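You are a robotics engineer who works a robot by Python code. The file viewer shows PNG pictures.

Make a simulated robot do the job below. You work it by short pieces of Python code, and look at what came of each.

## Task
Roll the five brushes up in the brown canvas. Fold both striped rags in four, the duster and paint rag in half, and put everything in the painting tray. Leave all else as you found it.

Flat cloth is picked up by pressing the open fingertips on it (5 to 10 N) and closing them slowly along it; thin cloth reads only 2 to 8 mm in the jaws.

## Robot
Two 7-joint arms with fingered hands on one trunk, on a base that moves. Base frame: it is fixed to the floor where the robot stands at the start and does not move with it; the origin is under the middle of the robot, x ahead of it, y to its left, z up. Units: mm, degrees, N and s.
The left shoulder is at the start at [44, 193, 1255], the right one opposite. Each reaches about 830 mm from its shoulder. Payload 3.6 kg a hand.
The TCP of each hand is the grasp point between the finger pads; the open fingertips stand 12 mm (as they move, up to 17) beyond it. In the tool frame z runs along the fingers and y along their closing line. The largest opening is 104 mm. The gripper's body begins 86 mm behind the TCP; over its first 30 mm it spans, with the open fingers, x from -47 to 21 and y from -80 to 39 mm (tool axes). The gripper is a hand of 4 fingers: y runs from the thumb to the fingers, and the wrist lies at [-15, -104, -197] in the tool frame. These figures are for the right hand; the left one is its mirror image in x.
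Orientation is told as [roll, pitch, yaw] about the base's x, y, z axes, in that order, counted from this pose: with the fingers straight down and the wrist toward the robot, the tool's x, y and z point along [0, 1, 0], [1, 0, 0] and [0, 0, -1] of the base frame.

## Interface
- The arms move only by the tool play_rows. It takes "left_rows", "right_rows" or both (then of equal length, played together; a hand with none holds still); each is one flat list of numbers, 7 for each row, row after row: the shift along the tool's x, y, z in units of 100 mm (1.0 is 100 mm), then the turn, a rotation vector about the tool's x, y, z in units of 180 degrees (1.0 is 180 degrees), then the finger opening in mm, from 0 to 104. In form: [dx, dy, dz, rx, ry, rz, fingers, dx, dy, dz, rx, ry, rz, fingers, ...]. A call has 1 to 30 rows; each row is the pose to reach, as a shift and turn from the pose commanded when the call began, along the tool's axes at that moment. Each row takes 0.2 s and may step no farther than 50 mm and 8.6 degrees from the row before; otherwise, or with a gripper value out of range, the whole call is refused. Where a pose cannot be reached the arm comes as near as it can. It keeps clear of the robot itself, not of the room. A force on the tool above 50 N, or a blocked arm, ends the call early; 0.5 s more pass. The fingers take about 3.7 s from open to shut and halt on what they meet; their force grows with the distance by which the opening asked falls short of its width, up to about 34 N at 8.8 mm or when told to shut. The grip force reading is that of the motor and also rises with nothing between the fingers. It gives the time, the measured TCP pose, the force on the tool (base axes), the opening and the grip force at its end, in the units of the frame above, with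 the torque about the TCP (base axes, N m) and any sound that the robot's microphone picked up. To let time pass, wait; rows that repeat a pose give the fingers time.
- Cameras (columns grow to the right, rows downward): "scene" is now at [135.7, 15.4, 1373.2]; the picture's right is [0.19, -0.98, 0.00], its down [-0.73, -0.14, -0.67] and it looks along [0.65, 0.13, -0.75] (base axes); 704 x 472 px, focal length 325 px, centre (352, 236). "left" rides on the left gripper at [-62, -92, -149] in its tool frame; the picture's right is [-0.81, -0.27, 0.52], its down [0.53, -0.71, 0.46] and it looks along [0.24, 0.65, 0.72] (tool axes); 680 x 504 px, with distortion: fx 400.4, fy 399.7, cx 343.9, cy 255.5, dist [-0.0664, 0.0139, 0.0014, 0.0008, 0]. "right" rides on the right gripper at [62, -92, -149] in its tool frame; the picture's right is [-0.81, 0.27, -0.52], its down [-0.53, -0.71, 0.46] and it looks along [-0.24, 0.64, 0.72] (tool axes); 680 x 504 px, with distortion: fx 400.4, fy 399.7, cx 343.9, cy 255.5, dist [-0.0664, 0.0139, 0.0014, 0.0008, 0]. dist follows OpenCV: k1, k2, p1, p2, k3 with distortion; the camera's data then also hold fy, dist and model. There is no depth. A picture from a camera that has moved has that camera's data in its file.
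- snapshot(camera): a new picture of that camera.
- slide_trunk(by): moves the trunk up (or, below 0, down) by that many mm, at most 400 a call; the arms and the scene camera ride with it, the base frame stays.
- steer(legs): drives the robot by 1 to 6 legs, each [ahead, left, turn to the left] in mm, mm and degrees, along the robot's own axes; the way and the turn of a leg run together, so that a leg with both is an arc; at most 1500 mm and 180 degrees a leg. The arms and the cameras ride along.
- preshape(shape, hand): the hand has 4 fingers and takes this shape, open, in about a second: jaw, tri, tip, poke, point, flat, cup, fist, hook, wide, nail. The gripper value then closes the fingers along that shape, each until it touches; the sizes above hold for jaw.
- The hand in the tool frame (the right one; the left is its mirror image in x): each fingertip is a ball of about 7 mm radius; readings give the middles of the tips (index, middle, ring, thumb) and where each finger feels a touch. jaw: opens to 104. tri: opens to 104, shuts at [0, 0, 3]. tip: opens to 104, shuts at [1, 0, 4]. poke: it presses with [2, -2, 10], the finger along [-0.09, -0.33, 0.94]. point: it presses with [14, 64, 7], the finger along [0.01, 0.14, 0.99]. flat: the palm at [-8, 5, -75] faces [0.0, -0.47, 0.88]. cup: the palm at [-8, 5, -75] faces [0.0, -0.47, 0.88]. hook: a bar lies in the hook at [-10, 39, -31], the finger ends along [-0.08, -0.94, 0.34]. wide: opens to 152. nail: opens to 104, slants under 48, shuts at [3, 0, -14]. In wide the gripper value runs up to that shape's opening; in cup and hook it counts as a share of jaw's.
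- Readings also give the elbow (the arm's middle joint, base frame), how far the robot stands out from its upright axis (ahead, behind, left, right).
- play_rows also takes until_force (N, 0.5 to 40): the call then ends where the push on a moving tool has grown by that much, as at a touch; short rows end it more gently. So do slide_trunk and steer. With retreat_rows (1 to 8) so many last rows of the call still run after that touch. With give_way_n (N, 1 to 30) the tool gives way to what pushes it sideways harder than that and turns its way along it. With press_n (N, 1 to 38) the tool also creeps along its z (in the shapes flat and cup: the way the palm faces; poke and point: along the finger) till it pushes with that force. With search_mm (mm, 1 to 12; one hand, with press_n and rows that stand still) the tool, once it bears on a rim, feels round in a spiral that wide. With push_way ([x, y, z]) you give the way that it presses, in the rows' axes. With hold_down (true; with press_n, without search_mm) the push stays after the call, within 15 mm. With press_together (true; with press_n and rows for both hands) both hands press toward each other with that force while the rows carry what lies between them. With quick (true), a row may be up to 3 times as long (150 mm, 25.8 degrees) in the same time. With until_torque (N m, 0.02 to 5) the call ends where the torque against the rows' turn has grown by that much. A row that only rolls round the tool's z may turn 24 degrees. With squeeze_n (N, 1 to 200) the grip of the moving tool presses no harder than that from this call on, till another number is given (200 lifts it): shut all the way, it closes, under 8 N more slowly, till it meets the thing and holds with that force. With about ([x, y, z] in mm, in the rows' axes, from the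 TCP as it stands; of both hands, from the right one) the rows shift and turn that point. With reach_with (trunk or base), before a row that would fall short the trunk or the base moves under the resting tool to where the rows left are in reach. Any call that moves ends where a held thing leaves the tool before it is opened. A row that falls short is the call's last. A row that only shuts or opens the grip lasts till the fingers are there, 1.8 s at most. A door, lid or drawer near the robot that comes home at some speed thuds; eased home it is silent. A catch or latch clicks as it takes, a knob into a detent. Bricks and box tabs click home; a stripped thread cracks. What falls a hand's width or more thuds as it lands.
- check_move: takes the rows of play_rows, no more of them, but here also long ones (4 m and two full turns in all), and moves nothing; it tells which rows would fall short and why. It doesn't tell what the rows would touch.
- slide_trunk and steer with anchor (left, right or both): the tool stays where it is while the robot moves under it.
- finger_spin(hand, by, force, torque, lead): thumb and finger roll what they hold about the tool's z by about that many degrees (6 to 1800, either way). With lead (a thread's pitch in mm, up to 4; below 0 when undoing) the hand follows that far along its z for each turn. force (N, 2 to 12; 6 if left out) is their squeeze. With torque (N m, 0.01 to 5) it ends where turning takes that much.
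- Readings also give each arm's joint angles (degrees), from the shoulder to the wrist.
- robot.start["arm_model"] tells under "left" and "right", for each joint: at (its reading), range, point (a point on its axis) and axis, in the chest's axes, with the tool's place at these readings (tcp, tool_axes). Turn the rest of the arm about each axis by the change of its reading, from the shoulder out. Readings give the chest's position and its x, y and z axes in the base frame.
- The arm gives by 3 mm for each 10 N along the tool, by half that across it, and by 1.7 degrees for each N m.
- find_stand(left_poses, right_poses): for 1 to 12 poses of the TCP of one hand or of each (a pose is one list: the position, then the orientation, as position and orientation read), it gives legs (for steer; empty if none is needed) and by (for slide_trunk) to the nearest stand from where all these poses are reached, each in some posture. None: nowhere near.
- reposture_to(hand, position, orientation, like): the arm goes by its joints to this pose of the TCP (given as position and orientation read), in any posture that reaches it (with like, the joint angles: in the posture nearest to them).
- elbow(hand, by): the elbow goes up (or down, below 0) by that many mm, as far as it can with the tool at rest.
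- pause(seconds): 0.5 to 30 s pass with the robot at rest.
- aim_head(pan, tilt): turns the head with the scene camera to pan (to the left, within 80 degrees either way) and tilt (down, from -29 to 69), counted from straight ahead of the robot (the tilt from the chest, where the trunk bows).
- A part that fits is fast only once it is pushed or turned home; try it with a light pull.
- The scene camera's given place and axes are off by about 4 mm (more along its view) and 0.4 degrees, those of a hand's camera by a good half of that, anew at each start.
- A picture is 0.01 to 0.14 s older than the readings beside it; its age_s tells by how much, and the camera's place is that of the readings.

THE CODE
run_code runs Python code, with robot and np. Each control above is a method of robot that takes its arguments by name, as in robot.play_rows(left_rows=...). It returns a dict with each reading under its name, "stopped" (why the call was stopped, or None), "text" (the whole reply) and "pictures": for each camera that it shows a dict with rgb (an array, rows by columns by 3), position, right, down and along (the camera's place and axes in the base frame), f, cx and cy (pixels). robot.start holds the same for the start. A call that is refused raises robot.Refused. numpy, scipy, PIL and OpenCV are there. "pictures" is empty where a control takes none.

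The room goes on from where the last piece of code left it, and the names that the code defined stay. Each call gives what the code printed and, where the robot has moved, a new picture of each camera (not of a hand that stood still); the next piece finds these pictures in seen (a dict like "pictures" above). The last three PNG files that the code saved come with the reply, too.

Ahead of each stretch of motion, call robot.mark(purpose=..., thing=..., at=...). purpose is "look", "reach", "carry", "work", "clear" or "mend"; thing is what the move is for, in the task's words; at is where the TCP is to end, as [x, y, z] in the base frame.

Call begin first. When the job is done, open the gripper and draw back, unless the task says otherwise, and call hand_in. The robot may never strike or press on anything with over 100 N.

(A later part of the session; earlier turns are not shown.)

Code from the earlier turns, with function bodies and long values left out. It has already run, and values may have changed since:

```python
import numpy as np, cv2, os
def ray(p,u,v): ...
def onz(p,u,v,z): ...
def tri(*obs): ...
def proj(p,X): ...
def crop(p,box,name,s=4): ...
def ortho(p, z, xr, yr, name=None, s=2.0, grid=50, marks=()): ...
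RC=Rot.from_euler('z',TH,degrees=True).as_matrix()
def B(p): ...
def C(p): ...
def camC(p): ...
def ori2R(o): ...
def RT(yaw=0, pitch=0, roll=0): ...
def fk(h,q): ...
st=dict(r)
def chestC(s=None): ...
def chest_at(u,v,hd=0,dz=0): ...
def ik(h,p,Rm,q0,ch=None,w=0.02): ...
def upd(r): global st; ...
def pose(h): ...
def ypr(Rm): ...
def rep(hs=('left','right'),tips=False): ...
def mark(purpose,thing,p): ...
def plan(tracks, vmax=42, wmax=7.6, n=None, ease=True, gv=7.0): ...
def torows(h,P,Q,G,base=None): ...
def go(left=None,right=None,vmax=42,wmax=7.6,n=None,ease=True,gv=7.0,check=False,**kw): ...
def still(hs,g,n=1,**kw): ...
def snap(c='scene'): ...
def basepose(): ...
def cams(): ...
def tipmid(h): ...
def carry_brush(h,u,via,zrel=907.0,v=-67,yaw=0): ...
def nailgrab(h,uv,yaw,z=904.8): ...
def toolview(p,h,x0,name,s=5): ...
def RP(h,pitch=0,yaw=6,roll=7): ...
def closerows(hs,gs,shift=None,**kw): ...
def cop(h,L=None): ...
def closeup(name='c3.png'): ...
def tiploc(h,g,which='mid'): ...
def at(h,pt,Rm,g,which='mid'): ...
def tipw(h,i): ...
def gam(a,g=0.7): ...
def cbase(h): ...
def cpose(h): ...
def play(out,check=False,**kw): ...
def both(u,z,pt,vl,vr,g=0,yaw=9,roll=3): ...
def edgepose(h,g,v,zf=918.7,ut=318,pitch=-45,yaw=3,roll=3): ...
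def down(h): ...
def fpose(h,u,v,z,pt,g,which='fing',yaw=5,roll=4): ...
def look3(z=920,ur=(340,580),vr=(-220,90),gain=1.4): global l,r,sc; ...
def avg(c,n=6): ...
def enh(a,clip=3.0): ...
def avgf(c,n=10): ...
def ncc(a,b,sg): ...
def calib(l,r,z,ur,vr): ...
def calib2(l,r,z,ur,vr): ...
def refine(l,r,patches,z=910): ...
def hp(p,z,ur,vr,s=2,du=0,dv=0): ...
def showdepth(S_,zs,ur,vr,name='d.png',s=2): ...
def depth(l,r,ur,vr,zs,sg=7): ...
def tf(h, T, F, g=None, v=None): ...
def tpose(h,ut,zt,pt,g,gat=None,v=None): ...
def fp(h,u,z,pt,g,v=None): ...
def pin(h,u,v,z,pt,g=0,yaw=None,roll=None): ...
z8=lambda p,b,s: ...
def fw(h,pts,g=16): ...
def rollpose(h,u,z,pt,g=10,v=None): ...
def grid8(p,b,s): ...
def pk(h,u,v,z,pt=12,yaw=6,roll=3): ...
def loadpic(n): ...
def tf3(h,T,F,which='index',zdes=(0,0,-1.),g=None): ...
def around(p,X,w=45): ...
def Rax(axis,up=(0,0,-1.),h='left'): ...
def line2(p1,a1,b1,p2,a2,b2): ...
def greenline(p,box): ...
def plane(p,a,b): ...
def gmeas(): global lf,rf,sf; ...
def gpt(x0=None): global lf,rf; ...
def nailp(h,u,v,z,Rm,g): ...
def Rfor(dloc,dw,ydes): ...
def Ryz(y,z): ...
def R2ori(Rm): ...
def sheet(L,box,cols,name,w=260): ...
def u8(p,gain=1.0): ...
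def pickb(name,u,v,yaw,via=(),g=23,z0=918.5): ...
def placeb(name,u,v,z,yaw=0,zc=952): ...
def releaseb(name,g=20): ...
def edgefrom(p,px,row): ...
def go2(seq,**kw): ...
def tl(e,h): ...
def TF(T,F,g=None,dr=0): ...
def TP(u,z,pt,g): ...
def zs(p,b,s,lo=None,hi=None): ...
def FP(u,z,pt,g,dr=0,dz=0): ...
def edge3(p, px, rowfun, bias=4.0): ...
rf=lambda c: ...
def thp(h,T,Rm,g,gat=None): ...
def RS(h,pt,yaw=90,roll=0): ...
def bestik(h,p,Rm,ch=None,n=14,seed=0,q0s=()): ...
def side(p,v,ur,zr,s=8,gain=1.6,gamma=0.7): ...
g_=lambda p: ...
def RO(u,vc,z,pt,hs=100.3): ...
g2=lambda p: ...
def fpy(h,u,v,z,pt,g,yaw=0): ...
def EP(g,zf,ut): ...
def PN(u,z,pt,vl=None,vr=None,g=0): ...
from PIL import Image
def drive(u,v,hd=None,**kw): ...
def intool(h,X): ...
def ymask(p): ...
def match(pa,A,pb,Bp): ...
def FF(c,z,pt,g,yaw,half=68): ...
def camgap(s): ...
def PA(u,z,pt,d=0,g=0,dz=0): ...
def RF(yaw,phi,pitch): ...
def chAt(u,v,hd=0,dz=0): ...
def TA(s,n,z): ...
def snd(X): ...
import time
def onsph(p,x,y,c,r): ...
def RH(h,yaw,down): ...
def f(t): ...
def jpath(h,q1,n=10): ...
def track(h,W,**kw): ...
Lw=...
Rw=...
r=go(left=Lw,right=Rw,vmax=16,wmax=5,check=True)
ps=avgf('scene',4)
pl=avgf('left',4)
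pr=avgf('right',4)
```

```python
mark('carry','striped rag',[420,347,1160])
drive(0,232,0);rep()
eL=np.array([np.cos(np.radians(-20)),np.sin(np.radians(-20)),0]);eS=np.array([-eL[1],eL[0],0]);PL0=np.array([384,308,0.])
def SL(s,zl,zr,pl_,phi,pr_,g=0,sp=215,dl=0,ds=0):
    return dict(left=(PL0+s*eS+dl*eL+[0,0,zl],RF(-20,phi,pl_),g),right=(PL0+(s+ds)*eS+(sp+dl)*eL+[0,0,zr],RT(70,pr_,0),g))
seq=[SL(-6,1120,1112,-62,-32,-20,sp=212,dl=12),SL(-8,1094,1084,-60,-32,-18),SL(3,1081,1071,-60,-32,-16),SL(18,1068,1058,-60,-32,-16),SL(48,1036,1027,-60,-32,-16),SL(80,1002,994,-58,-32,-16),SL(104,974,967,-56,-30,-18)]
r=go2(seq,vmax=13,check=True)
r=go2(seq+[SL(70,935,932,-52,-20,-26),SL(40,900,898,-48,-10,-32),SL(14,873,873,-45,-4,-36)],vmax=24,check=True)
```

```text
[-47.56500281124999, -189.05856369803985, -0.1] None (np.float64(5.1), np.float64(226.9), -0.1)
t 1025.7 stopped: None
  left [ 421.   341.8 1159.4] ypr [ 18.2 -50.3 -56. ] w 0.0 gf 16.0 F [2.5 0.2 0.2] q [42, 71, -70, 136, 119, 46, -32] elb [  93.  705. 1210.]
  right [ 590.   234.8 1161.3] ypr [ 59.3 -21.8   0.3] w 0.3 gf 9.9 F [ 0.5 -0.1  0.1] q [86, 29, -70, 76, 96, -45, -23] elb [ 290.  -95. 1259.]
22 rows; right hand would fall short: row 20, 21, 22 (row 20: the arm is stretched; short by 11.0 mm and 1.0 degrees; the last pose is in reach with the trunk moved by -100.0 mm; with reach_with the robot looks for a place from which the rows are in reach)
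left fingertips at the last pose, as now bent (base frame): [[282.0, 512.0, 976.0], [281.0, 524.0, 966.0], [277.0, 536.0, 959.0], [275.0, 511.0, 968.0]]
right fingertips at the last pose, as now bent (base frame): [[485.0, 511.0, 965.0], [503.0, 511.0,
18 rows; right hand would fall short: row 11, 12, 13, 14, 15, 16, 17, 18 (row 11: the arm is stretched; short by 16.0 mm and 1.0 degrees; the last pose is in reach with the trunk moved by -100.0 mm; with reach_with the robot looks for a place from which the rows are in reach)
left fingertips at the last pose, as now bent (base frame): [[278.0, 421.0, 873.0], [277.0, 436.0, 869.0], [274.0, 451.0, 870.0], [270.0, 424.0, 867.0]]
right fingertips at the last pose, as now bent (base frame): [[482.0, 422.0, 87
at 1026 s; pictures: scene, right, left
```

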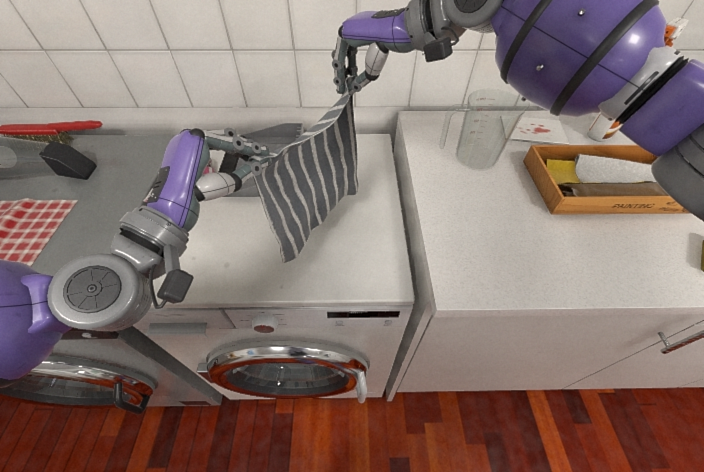

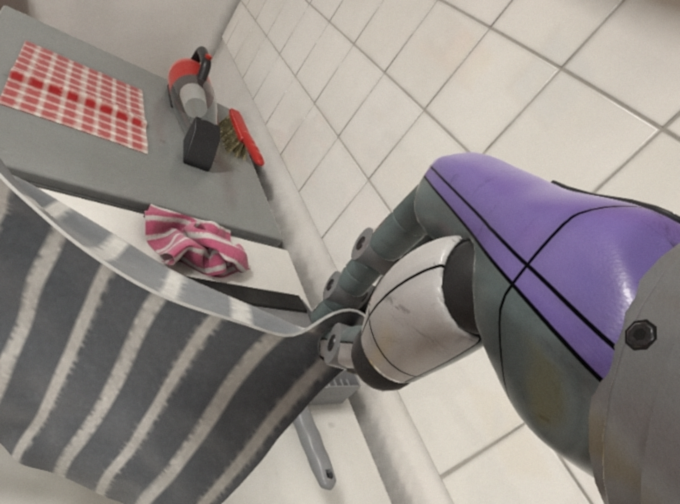

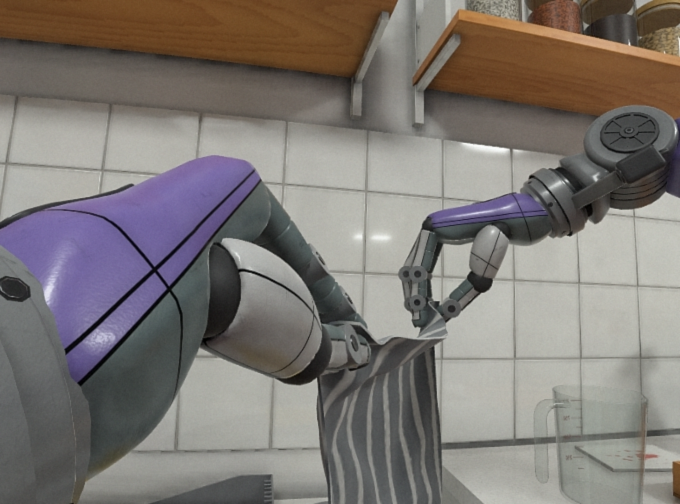

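```python
def setup(az,P):
    global eL,eS,PL0,AZ
    AZ=az;eL=np.array([np.cos(np.radians(az)),np.sin(np.radians(az)),0]);eS=np.array([-eL[1],eL[0],0]);PL0=np.array([P[0],P[1],0.])
def SL(s,zl,zr,pl_,phi,pr_,g=0,sp=215,dl=0,ds=0,dy=-8):
    return dict(left=(PL0+s*eS+dl*eL+[0,0,zl],RF(AZ,phi,pl_),g),right=(PL0+(s+ds)*eS+(sp+dl)*eL+[0,0,zr],RT(AZ+90+dy,pr_,0),g))
def seqs():
    a=[SL(-6,1120,1112,-62,-32,-20,sp=212,dl=12),SL(-8,1094,1084,-60,-32,-20),SL(3,1081,1071,-60,-32,-20),SL(18,1068,1058,-60,-32,-20),SL(48,1036,1027,-60,-32,-20),SL(80,1002,994,-58,-32,-20),SL(104,974,967,-56,-30,-22)]
    return a,[SL(70,935,932,-52,-20,-28),SL(40,900,898,-48,-10,-33),SL(14,873,873,-45,-4,-37)]
for az in(-25,-30):
    setup(az,(384,322));a,b=seqs();print(az,b[-1]['right'][0],PL0-15*eL+255*eL+120*eS);r=go2(a+b,vmax=24,check=True)
```

```text
-25 [584.77282988 243.82538274 873.        ] [652.2280603  329.32855163   0.        ]
18 rows; every row is in reach
left fingertips at the last pose, as now bent (base frame): [[275.0, 434.0, 873.0], [275.0, 449.0, 869.0], [273.0, 464.0, 870.0], [267.0, 438.0, 867.0]]
right fingertips at the last pose, as now bent (base frame): [[479.0, 417.0, 873.0], [496.0, 413.0, 874.0], [510.0, 404.0, 873.0], [484.0, 406.0, 869.0]]
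-30 [577.19546181 226.62435565 873.        ] [651.84609691 305.92304845   0.        ]
18 rows; every row is in reach
left fingertips at the last pose, as now bent (base frame): [[276.0, 434.0, 873.0], [277.0, 448.0, 869.0], [276.0, 463.0, 870.0], [269.0, 438.0, 867.0]]
right fingertips at the last pose, as now bent (base frame): [[477.0, 399.0, 873.0], [494.0, 393.0, 874.0], [508.0, 383.0, 873.0], [482.0, 388.0, 869.0]]
at 1028 s; pictures: scene
```

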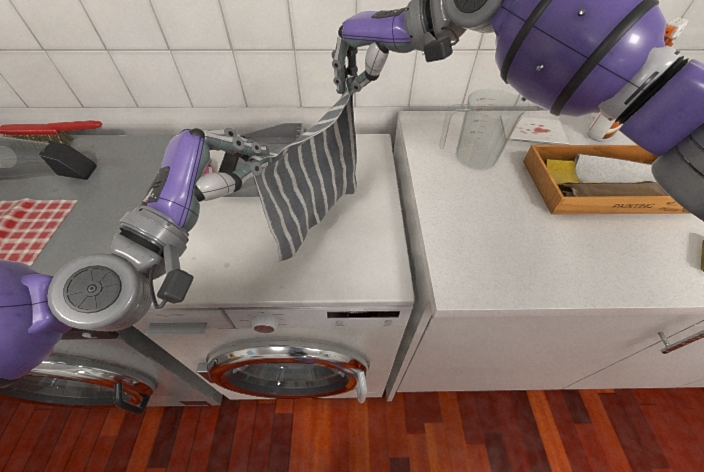

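```python
setup(-25,(384,322));a,b=seqs()
mark('work','striped rag',a[-1]['left'][0])
go2(a,vmax=12);rep()
ps=avgf('scene',6);pl=avgf('left',3);pr=avgf('right',3)
ortho(u8(ps,1.2),854,(340,700),(150,520),'a.png',s=3);None
```

```text
t 1032.8 stopped: None
  left [427.6 414.  974. ] ypr [ 11.7 -46.1 -46. ] w 0.0 gf 15.9 F [ 5.6 -2.1  0.5] q [32, 65, -76, 106, 87, 47, -2] elb [  82.  691. 1170.]
  right [620.8 325.3 966. ] ypr [ 57.1 -21.7   0.4] w 0.0 gf 14.2 F [-3.2  1.8  0.3] q [70, 3, -66, 39, 98, -32, -52] elb [ 291.   44. 1172.]
  extra {"left joints allow a turn about the tool's z of": [250.0, -70.0], "right joints allow a turn about the tool's z of": [0.0, 0.0]}
at 1033 s; pictures: scene, right, left, a.png
```

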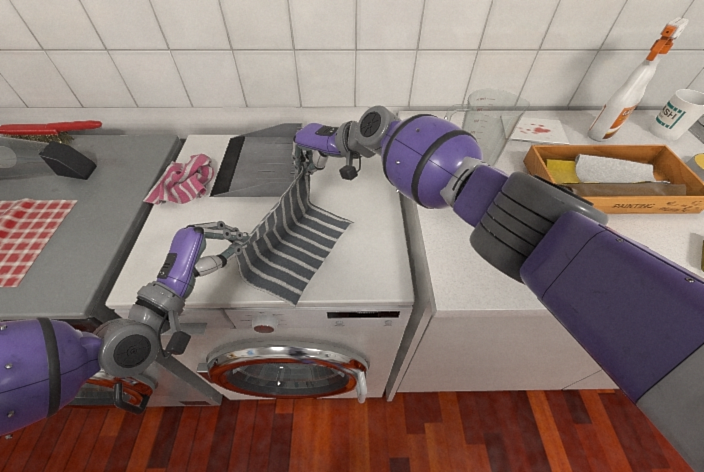

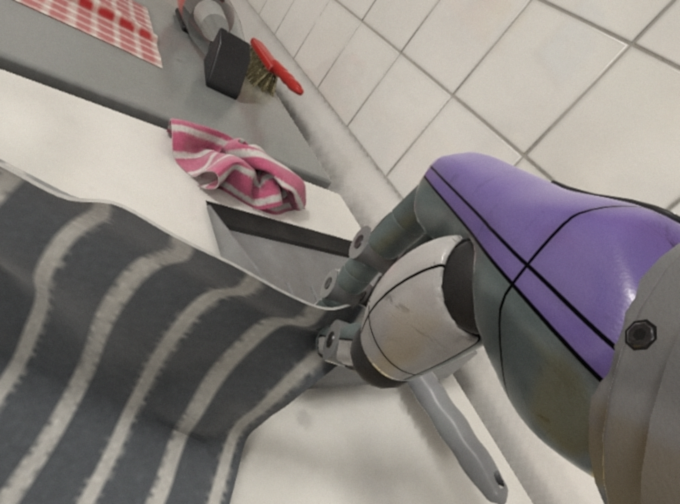

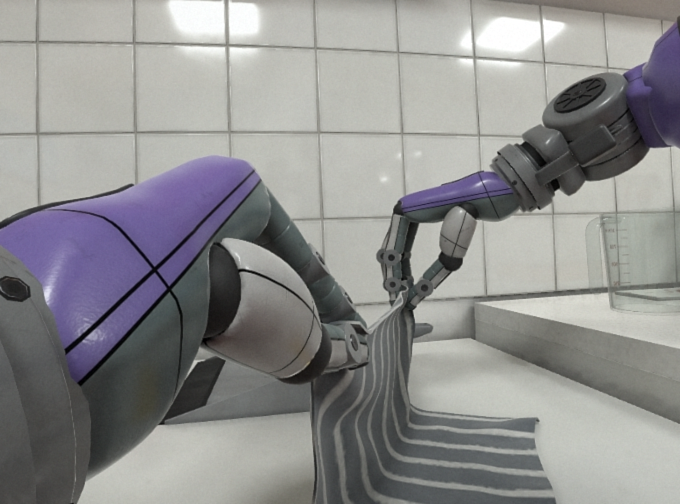

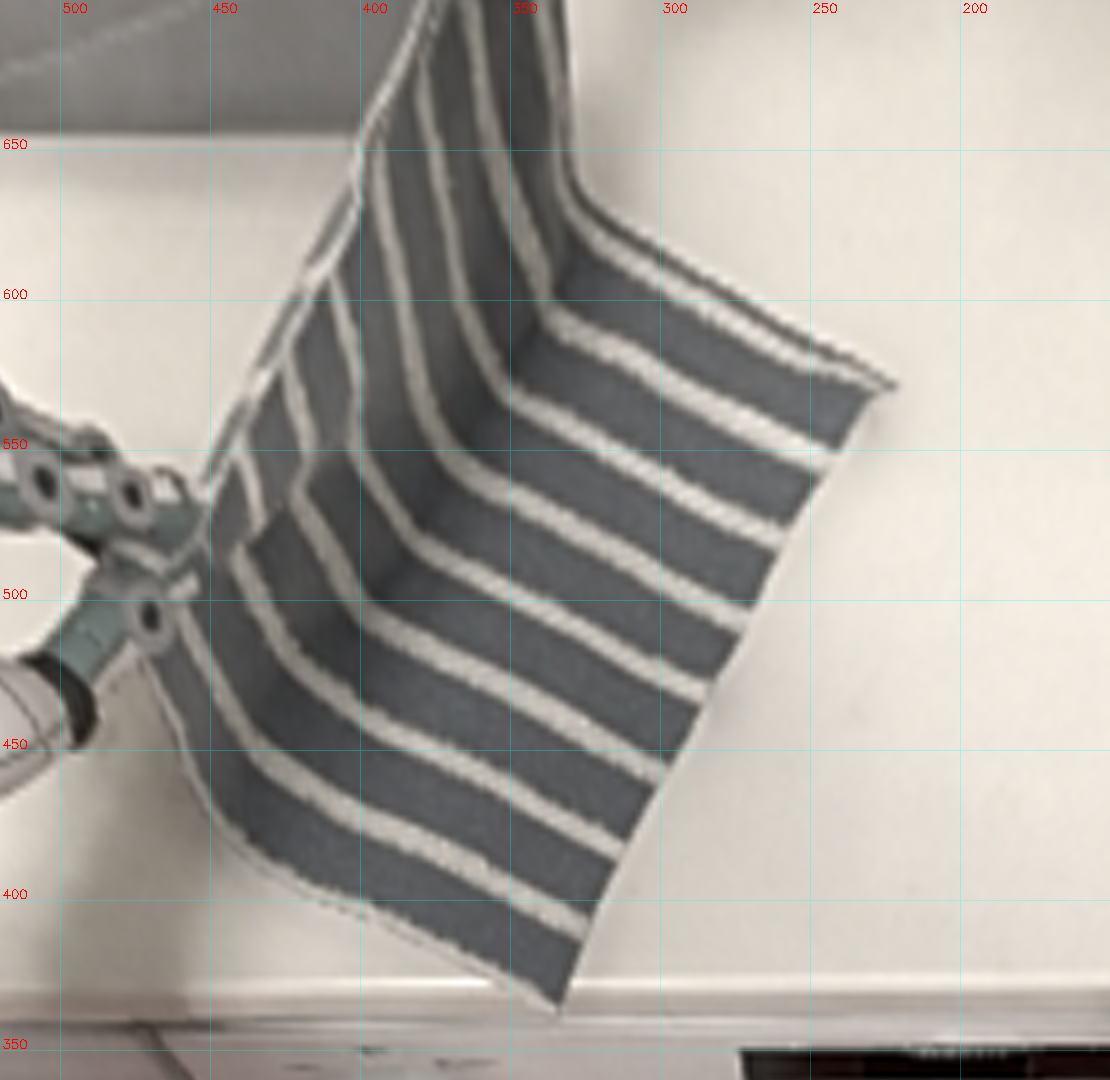

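```python
b=[SL(72,940,936,-52,-20,-28,sp=210,dl=-6),SL(40,902,900,-48,-10,-33,sp=209,dl=-11,ds=-3),SL(12,872,872,-45,-4,-37,sp=209,dl=-13,ds=-5)]
mark('work','striped rag',b[-1]['left'][0])
r=go2(b,vmax=15,check=True)
if 'every row' in r['text']:
    go2(b,vmax=15);rep()
    ps=avgf('scene',6);pl=avgf('left',3);pr=avgf('right',3)
    ortho(u8(ps,1.2),858,(330,690),(150,520),'a.png',s=3)
```

```text
11 rows; every row is in reach
left fingertips at the last pose, as now bent (base frame): [[261.0, 436.0, 872.0], [261.0, 451.0, 869.0], [259.0, 465.0, 869.0], [253.0, 440.0, 866.0]]
right fingertips at the last pose, as now bent (base frame): [[459.0, 415.0, 873.0], [478.0, 410.0, 873.0], [493.0, 400.0, 873.0], [466.0, 404.0, 869.0]]
t 1035.9 stopped: None
  left [377.8 338.4 872.7] ypr [-21.2 -44.9  -5.8] w 0.0 gf 15.4 F [ 3.8 -1.8  0.8] q [27, 53, -81, 104, 97, 45, -47] elb [  86.  651. 1113.]
  right [565.7 245.7 872.2] ypr [ 57.  -37.5  -0.3] w 0.0 gf 14.2 F [-2.2  0.8  0.2] q [43, 11, -38, 47, 116, -36, -97] elb [ 208.   -7. 1071.]
  extra {"left joints allow a turn about the tool's z of": [120.0, -140.0], "right joints allow a turn about the tool's z of": [30.0, -20.0]}
at 1036 s; pictures: scene, right, left, a.png
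```

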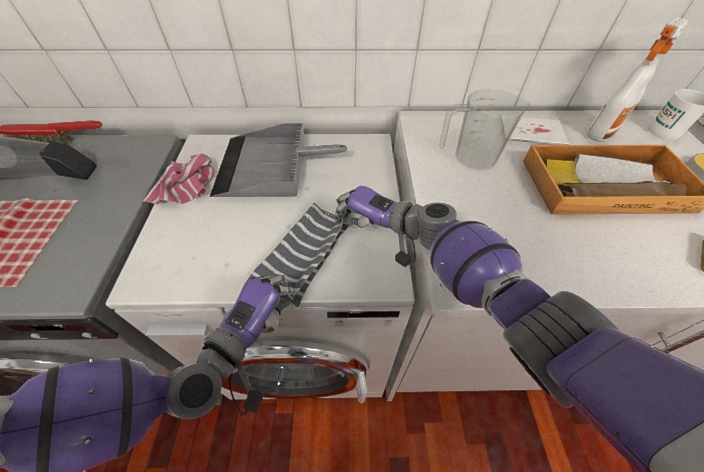

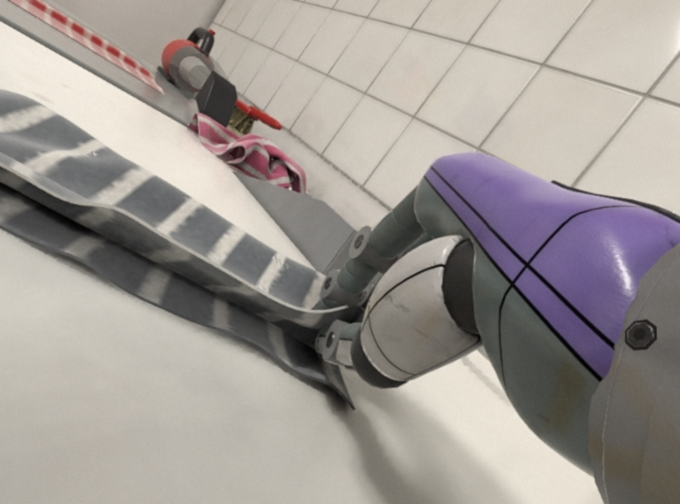

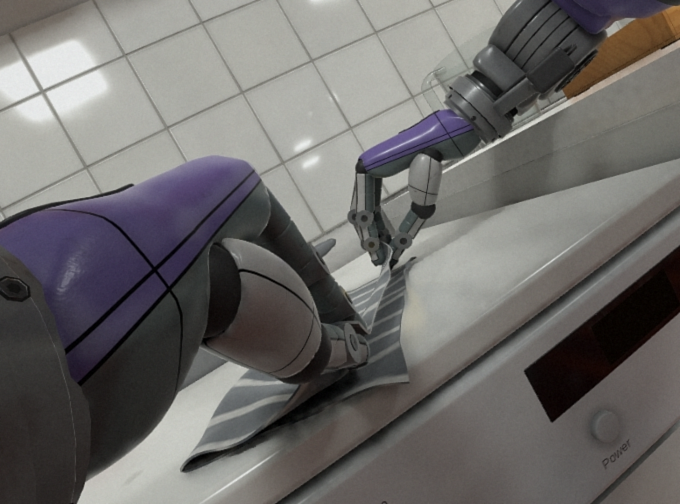

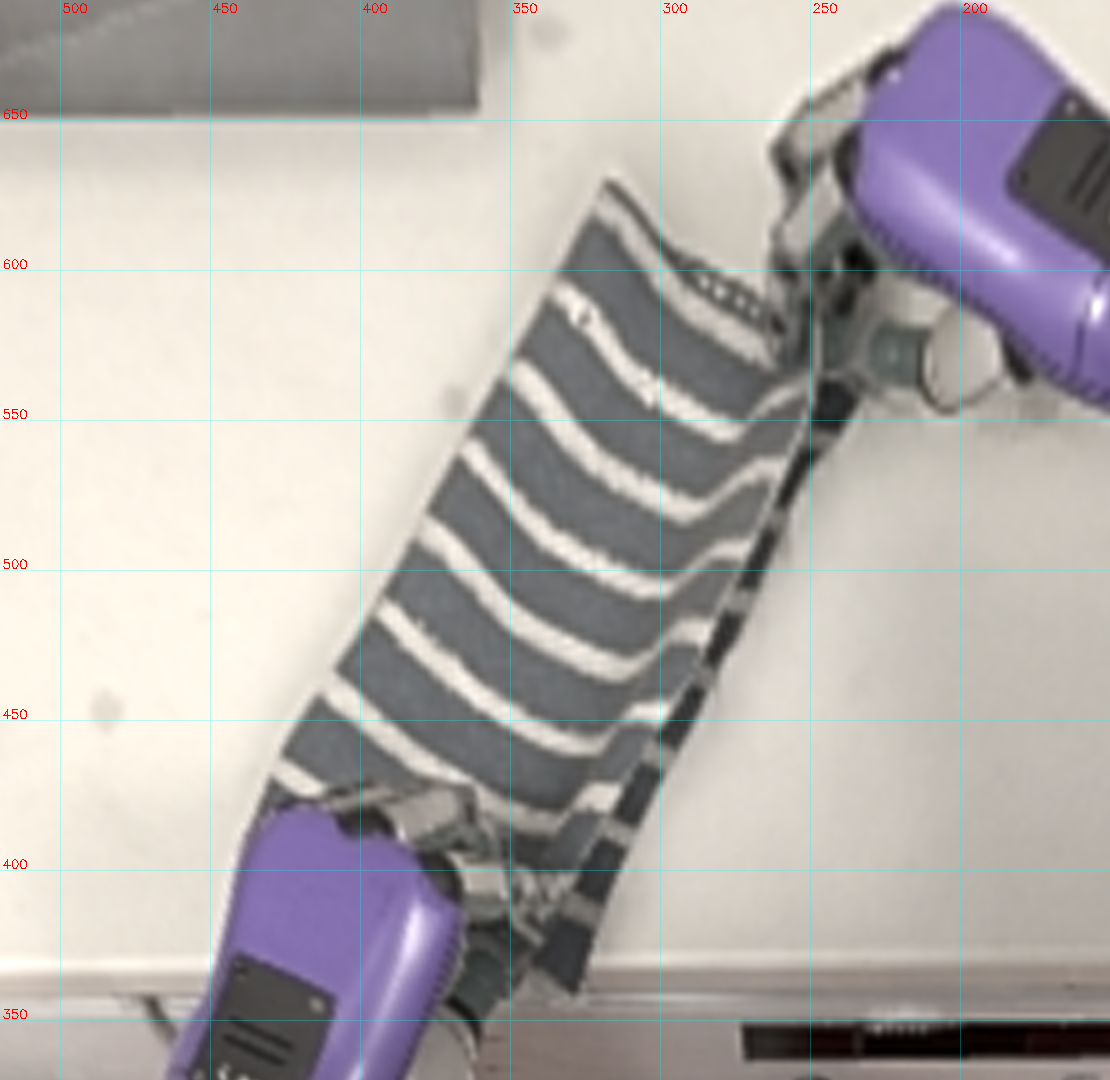

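```python
def rel(h,d,g,dR=None):
    p_,R_=pose(h);return (p_+np.array(d,float),R_ if dR is None else dR,g)
mark('clear','striped rag',[352,352,920])
up=np.array([0,0,1.])
go(left=[rel('left',-3*eS+2*up,8),rel('left',-4*eS+4*up,18)],right=[rel('right',2*up,8),rel('right',-1*eS+5*up,18)],n=4)
go(left=[rel('left',-16*eL+4*up,22),rel('left',-34*eL+18*up,28,RF(-25,-5,-40)),rel('left',-25*eL+62*up+25*eS,36,RF(-25,-6,-25))],
   right=[rel('right',-16*eS+8*up,22),rel('right',-34*eS+26*up,28,RT(54,-33,0)),rel('right',-36*eS+70*up-40*eL,36,RT(36,-22,3))],vmax=16);rep()
ps=avgf('scene',8);pl=avgf('left',3);pr=avgf('right',3)
ortho(u8(ps,1.2),857,(330,690),(150,520),'a.png',s=3);None
```

```text
t 1039.3 stopped: None
  left [362.7 369.3 938.3] ypr [-21.9 -24.8  -6.6] w 35.7 gf 0.1 F [ 0.7 -0.8  0.8] q [43, 69, -85, 128, 152, 36, -83] elb [  94.  700. 1199.]
  right [514.6 228.5 947.6] ypr [ 36.1 -21.8   2.8] w 35.3 gf 0.1 F [ 0.5 -0.1  0. ] q [40, 27, -50, 95, 31, -39, 15] elb [ 179.  -88. 1077.]
  extra {"left joints allow a turn about the tool's z of": [280.0, -40.0], "right joints allow a turn about the tool's z of": [90.0, -170.0]}
at 1039 s; pictures: scene, right, left, a.png
```

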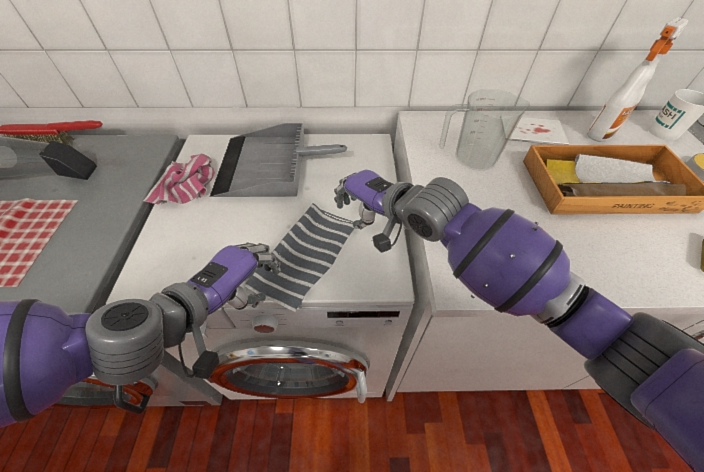

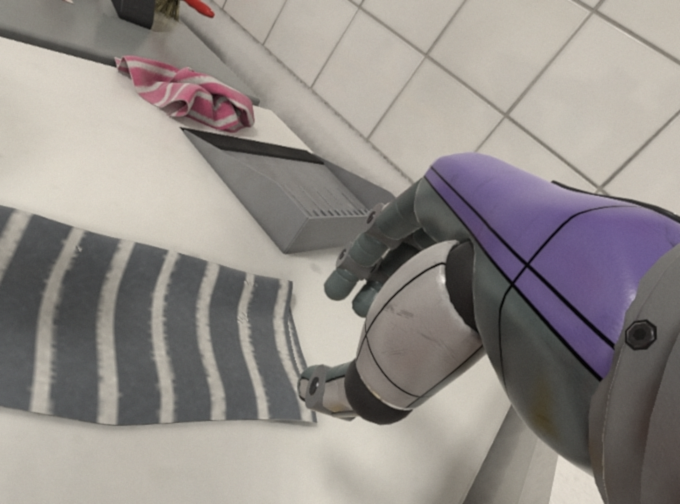

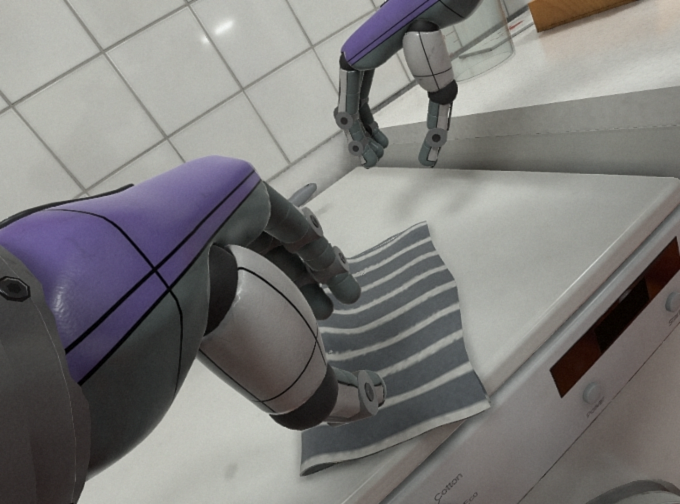

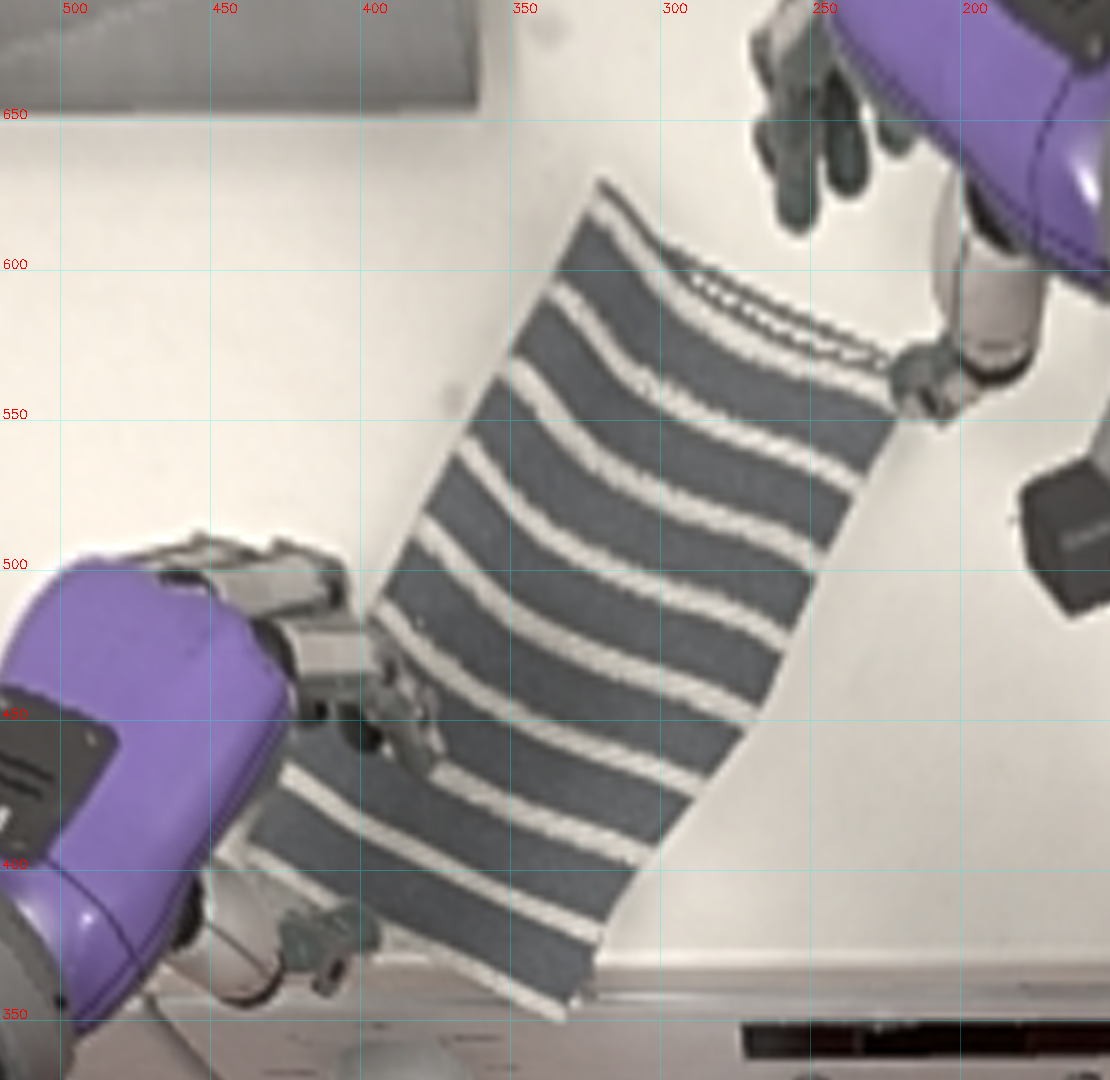

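```python
print(onz(pl,490,407,856).round(),onz(pl,300,474,858).round(),onz(pl,491,400,853).round())
print('far',onz(pr,317,423,853).round(),onz(pr,301,421,856).round(),onz(pr,292,281,866).round())
mark('reach','striped rag',[392,412,875])
drive(16,338,0);rep()
ps=avgf('scene',6);pl=avgf('left',3);pr=avgf('right',3)
ortho(u8(ps,1.2),857,(330,690),(150,520),'a.png',s=3);None
```

```text
[344. 333. 856.] [397. 439. 858.] [349. 329. 853.]
far [561. 213. 853.] [549. 219. 856.] [620. 318. 866.]
[10.902693718062023, 111.5095568536174, 0.1] None (np.float64(16.6), np.float64(336.7), 0.2)
t 1041.3 stopped: None
  left [373.2 485.4 938.2] ypr [-21.5 -24.9  -6.6] w 35.7 gf 0.2 F [ 0.7 -0.7  1. ] q [43, 69, -85, 128, 152, 36, -83] elb [ 102.  814. 1199.]
  right [526.  345.8 947.5] ypr [ 36.7 -21.8   2.8] w 35.3 gf 0.1 F [ 0.3  0.  -0.1] q [40, 27, -50, 95, 31, -39, 15] elb [ 193.   28. 1077.]
at 1041 s; pictures: scene, right, left, a.png
```

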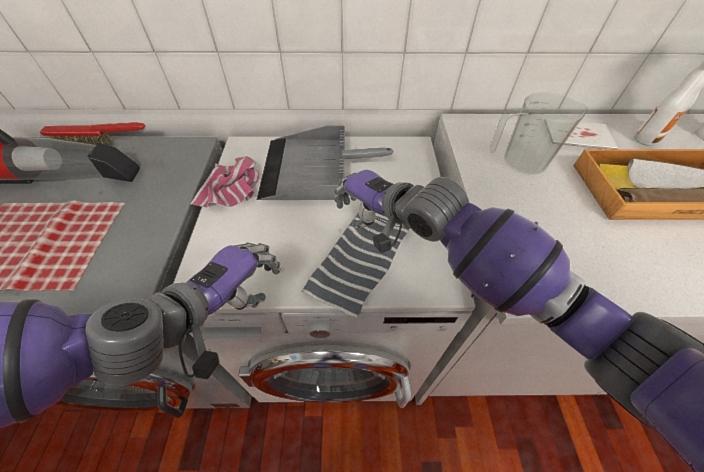

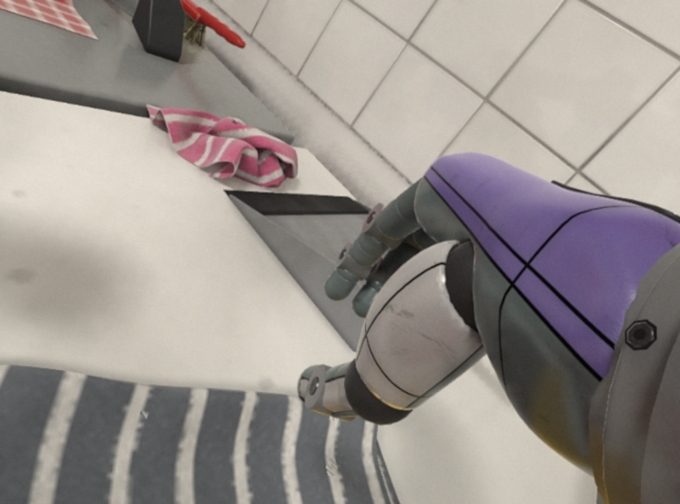

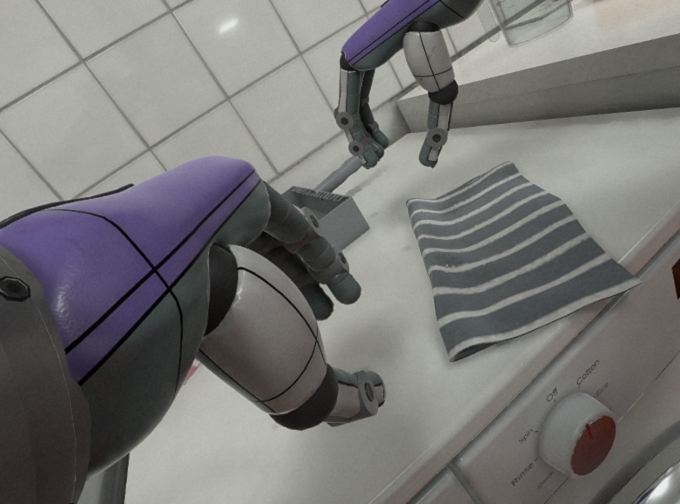

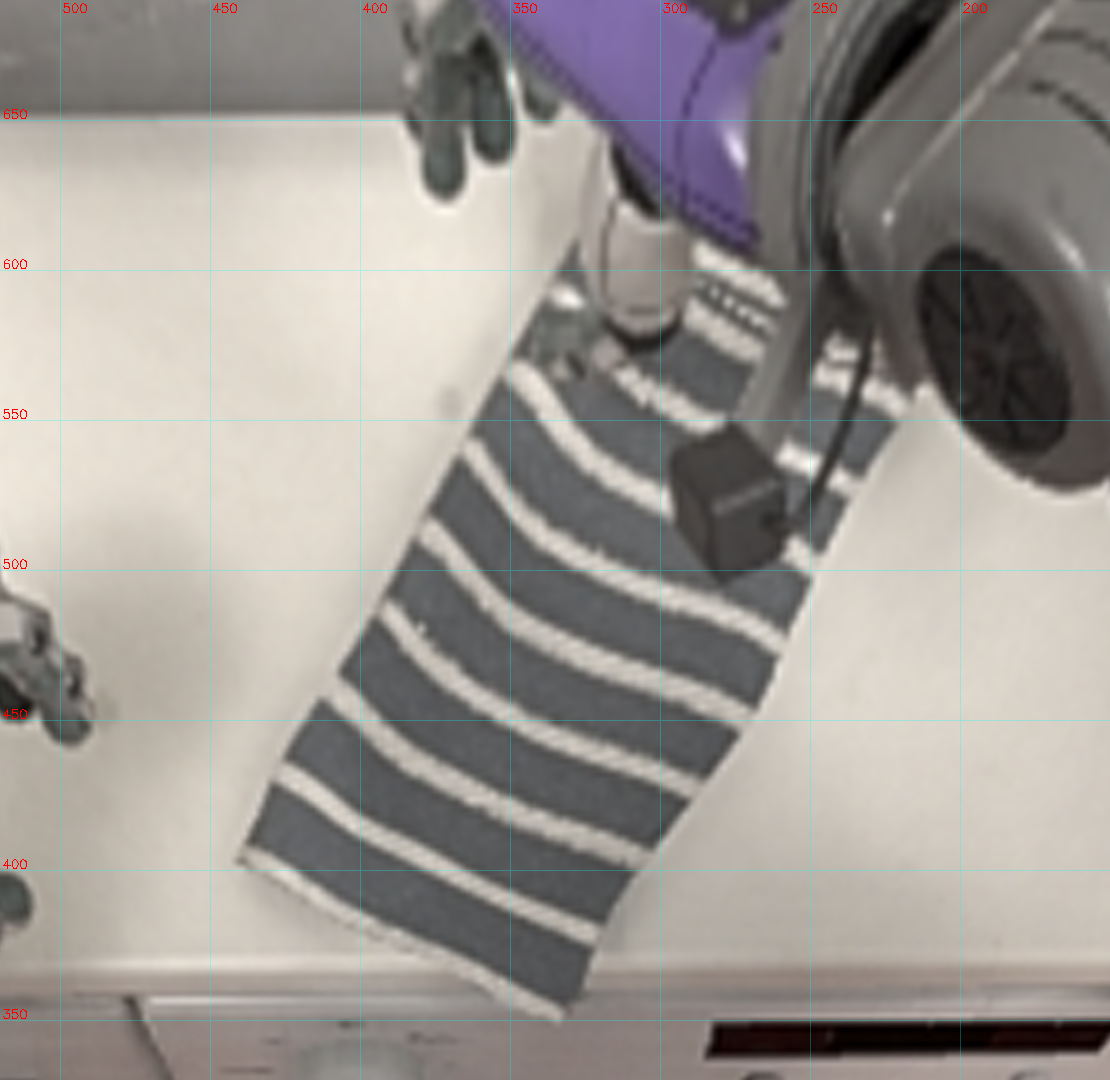

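```python
YR=[11,10]
a_=np.radians(-26.4);n_=np.array([np.cos(a_),np.sin(a_)]);t_=np.array([-n_[1],n_[0]])
c0=np.array([371.5,386.5])+35*n_
tgt=FF(c0,871,6,40,-26.4,half=35.5);print(c0,camgap(tgt),tgt['left'][0],tgt['right'][0])
mid=FF(c0+[22,2],925,-6,40,-18,half=62)
print(camgap(mid))
r=go2([mid,tgt],vmax=24,check=True)
print(bestik('left',tgt['left'][0],tgt['left'][1],n=0,q0s=[[58,47,-95,121,17,-68,85]]),bestik('right',tgt['right'][0],tgt['right'][1],n=0,q0s=[[64,25,-95,105,23,-82,103]]))
```

```text
[402.84991161 370.93776873] 43.9 [396.65294322 417.4619753  878.15506054] [362.04530756 347.74534534 878.15506054]
96.9
11 rows; left hand would fall short: row 7, 8, 9, 10, 11 (row 7: joint 3, 5 at its end (1 is at the shoulder); short by 7.0 mm and 3.0 degrees; another posture of the arm reaches the last pose; with reach_with the robot looks for a place from which the rows are in reach)
left fingertips at the last pose, as now bent (base frame): [[272.0, 503.0, 873.0], [277.0, 519.0, 870.0], [283.0, 535.0, 869.0], [227.0, 527.0, 878.0]]
right fingertips at the last pose, as now bent (base frame): [[264.0, 449.0, 873.0],
[(39.0, [71, 46, -100, 105, 52, -36, 39], [230.0, 738.0, 1200.0])] [(30.0, [59, 27, -95, 113, 16, -85, 113], [247.0, 34.0, 1125.0])]
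at 1041 s; pictures: scene
```

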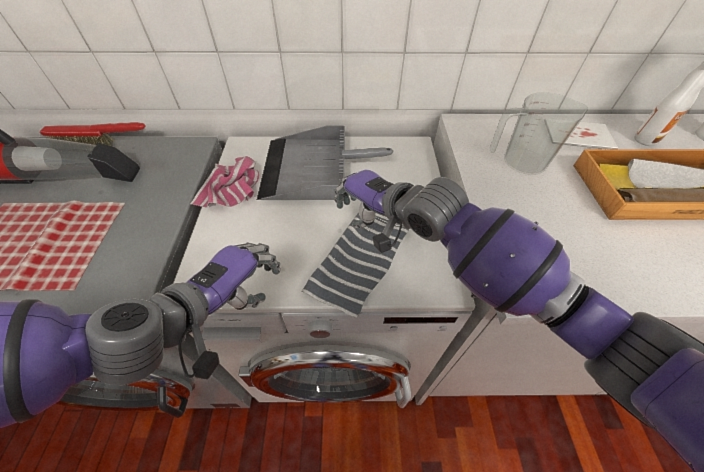

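```python
mL=fpy('left',425,432,915,0,40,-26.4)
o=bestik('left',mL[0],mL[1],n=0,q0s=[[62,52,-94,114,60,-34,30]]);print(mL[0],o);jpath('left',o[0][1],8)
```

```text
[402.47731299 446.99507808 919.37335146] [(32.0, [66, 55, -90, 112, 53, -36, 33], [192.0, 774.0, 1204.0])]
0.0 tcp [373. 485. 938.] wrist [ 223.  585. 1070.] cam [ 219.  498. 1040.] elb [ 102.  815. 1199.]
0.1 tcp [381. 445. 966.] wrist [ 239.  581. 1071.] cam [ 225.  492. 1055.] elb [ 113.  810. 1196.]
0.2 tcp [374. 411. 984.] wrist [ 254.  577. 1073.] cam [ 227.  490. 1066.] elb [ 124.  806. 1194.]
0.4 tcp [361. 388. 989.] wrist [ 270.  572. 1077.] cam [ 231.  490. 1074.] elb [ 135.  801. 1193.]
0.5 tcp [348. 377. 982.] wrist [ 286.  568. 1081.] cam [ 236.  490. 1078.] elb [ 146.  796. 1193.]
0.6 tcp [342. 379. 966.] wrist [ 301.  563. 1086.] cam [ 246.  490. 1080.] elb [ 158.  790. 1194.]
0.8 tcp [347. 392. 946.] wrist [ 317.  558. 1092.] cam [ 261.  486. 1080.] elb [ 169.  785. 1196.]
0.9 tcp [366. 414. 927.] wrist [ 332.  552. 1099.] cam [ 280.  480. 1078.] elb [ 181.  779. 1199.]
1.0 tcp [397. 443. 916.] wrist [ 347.  547. 1107.] cam [ 305.  472. 1075.] elb [ 192.  773. 1203.]
at 1041 s; pictures: none, as the robot has not moved
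```

```python
def repost(h,P,Rm,like):
    r=upd(robot.reposture_to(hand=h,position=[float(x) for x in B(P)],orientation=[float(x) for x in R2ori(RC@Rm)],like=[float(x) for x in like]));return r
print(R2ori(RC@pose('left')[1]),st['left_orientation'])
```

```text
[-6.6, -24.89999999999999, 13.9] [-6.6, -24.9, -3.8]
at 1041 s; pictures: none, as the robot has not moved
```

```python
def repost(h,P,Rm,like):
    return upd(robot.reposture_to(hand=h,position=[float(x) for x in B(P)],orientation=R2ori(Rm),like=[float(x) for x in like]))
mark('reach','striped rag',mL[0])
repost('left',mL[0],mL[1],o[0][1]);rep(['left'])
mark('reach','striped rag',tgt['left'][0])
seq=[dict(left=fpy('left',424,426,905,2,40,-26.4),right=fpy('right',440,322,925,-8,40,-8)),dict(left=fpy('left',421,414,888,4,40,-26.4),right=fpy('right',396,326,893,3,40,-23)),tgt]
print([camgap(s) for s in seq])
r=go2(seq,vmax=24,check=True)
if 'every row' in r['text']:
    go2(seq,vmax=24);rep(tips=True)
    pl=avgf('left',3);pr=avgf('right',3)
    ortho(u8(pr,1.3),855,(330,460),(300,470),'a.png',s=5,grid=10)
```

```text
t 1044.0 stopped: None
  left [402.9 447.1 918.6] ypr [-37.3  -0.2 -10.2] w 36.0 gf 0.1 F [ 0.2 -0.9  0.8] q [64, 55, -87, 112, 53, -37, 31] elb [ 189.  773. 1200.]
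[np.float64(111.7), np.float64(71.0), np.float64(43.9)]
10 rows; every row is in reach
left fingertips at the last pose, as now bent (base frame): [[271.0, 504.0, 873.0], [277.0, 520.0, 870.0], [282.0, 536.0, 870.0], [226.0, 528.0, 878.0]]
right fingertips at the last pose, as now bent (base frame): [[264.0, 449.0, 873.0], [264.0, 432.0, 870.0], [265.0, 415.0, 870.0], [214.0, 441.0, 878.0]]
t 1046.4 stopped: None
  left [395.8 417.9 878.2] ypr [-37.4   6.1 -10.9] w 39.5 gf 0.1 F [ 0.  -0.6  0.9] q [63, 46, -89, 105, 52, -42, 33] elb [ 213.  739. 1175.]
    tips [[-5.2, 26.2, 4.2], [10.6, 26.7, 3.9], [27.8, 26.4, 0.6], [0.2, -27.7, 2.8]] -> [[412.6, 397.5, 872.3], [422.2, 409.8, 869.6], [432.6, 423.9, 869.6], [373.5, 434.5, 878.4]] {}
  right [361.8 348.  878.7] ypr [-15.3   5.8  10.9] w 39.9 gf 0.1 F [ 0.1 -0.   0.1] q [16, 12, -47, 114, -10, -88, 67] elb [  88.  104. 1007.]
    tips [[6.4, 27.8, 4.0], [-11.0, 27.9, 3.6], [-28.1, 27.3, 1.2], [-0.9, -27.1, 2.3]] -> [[390.1, 347.5, 873.2], [385.4, 331.0, 870.3], [380.2, 314.6, 869.5], [335.5, 354.7, 879.0]] {}
  extra {"left joints allow a turn about the tool's z of": [170.0, -80.0], "right joints allow a turn about the tool's z of": [30.0, -260.0]}
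at 1046 s; pictures: scene, right, left, a.png
```

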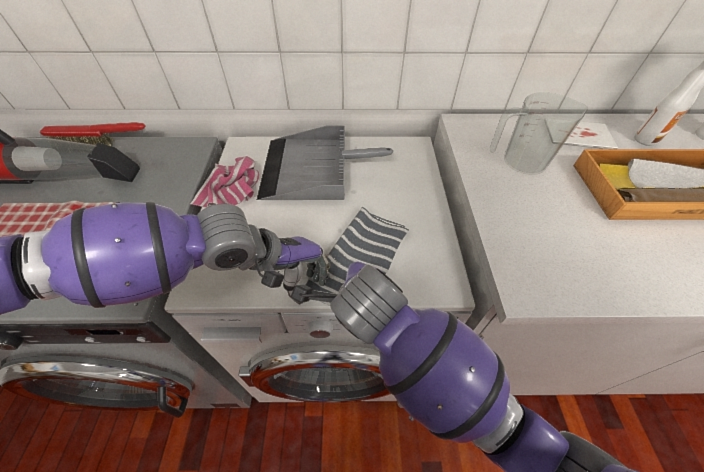

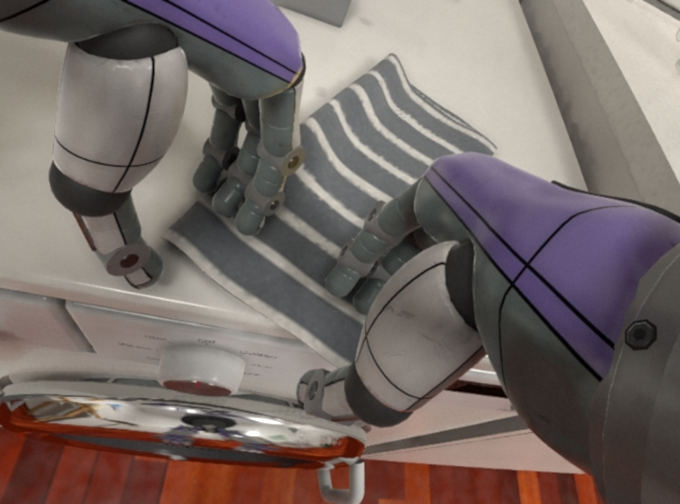

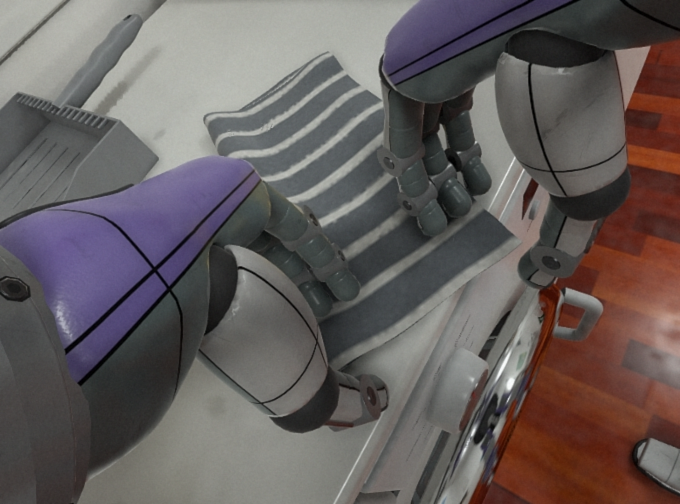

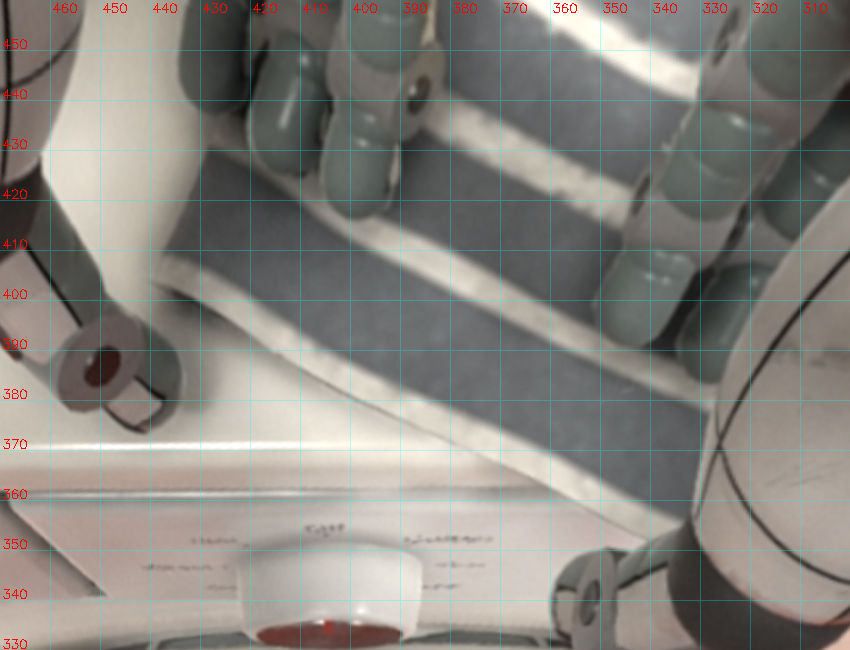

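```python
mark('work','striped rag',[356,335,867])
zd=859.6
go2([FF(c0,864,6,40,-26.4,half=35.5),FF(c0,zd,6,40,-26.4,half=35.5)],n=3,ease=False);rep()
fz=[C(st[h+'_force'])[2] for h in('left','right')]
cE=np.array([381.5,328])
seq=[FF(c0+(cE-c0)*k,zd,6,40,-26.4*(1-k),half=35.5) for k in(0.33,0.66,1.0)]
r=go2(seq,vmax=5,wmax=2.2,check=True)
if min(fz)>1.8 and max(fz)<12 and 'every row' in r['text']:
    go2(seq,vmax=5,wmax=2.2);rep(tips=True)
    pl=avgf('left',3);pr=avgf('right',3)
    ortho(u8(pr,1.3),854,(325,440),(245,415),'a.png',s=5,grid=10);ortho(u8(pl,1.3),854,(325,440),(245,415),'b.png',s=5,grid=10)
```

```text
t 1047.5 stopped: None
  left [397.  417.2 868.1] ypr [-37.5   5.7 -11.2] w 39.5 gf 0.1 F [ 0.5 -0.9  2.6] q [62, 46, -89, 103, 52, -40, 32] elb [ 212.  737. 1170.]
  right [362.6 347.1 868.1] ypr [-15.2   5.6  11.4] w 39.9 gf 0.0 F [ 0.7 -0.3  4.7] q [16, 12, -47, 112, -10, -85, 68] elb [  84.  101. 1007.]
  extra {"left joints allow a turn about the tool's z of": [10.0, -80.0], "right joints allow a turn about the tool's z of": [20.0, -260.0]}
15 rows; every row is in reach
left fingertips at the last pose, as now bent (base frame): [[254.0, 454.0, 862.0], [252.0, 471.0, 859.0], [250.0, 488.0, 858.0], [199.0, 454.0, 868.0]]
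right fingertips at the last pose, as now bent (base frame): [[270.0, 402.0, 862.0], [277.0, 387.0, 860.0], [286.0, 372.0, 860.0], [226.0, 370.0, 868.0]]
t 1051.0 stopped: None
  left [355.3 367.  868.2] ypr [-11.4   5.8 -11.1] w 39.5 gf 0.1 F [ 0.3 -0.7  1.4] q [48, 39, -81, 116, 19, -64, 75] elb [ 191.  706. 1112.]
    tips [[-5.2, 26.2, 4.2], [10.6, 26.7, 3.9], [27.8, 26.4, 0.6], [0.2, -27.7, 2.8]] -> [[379.4, 356.1, 862.4], [382.6, 371.3, 859.7], [385.8, 388.5, 859.6], [327.9, 372.1, 868.2]] {}
  right [355.1 289.8 868.6] ypr [11.1  5.8 11.3] w 40.2 gf 0.1 F [-0.1  0.   3.3] q [18, 31, -44, 117, 16, -71, 45] elb [  90.    7. 1039.]
    tips [[6.4, 27.8, 4.0], [-11.1, 27.6, 5.1], [-27.9, 28.7, -0.2], [-0.9, -27.1, 2.3]] -> [[380.6, 302.0, 863.1], [383.2, 285.2, 858.7], [387.9, 268.3, 860.5], [328.5, 284.1, 868.9]] {}
  extra {"left joints allow a turn about the tool's z of": [50.0, -110.0], "right joints allow a turn about the tool's z of": [60.0, -220.0]}
at 1051 s; pictures: scene, right, left, a.png, b.png
```

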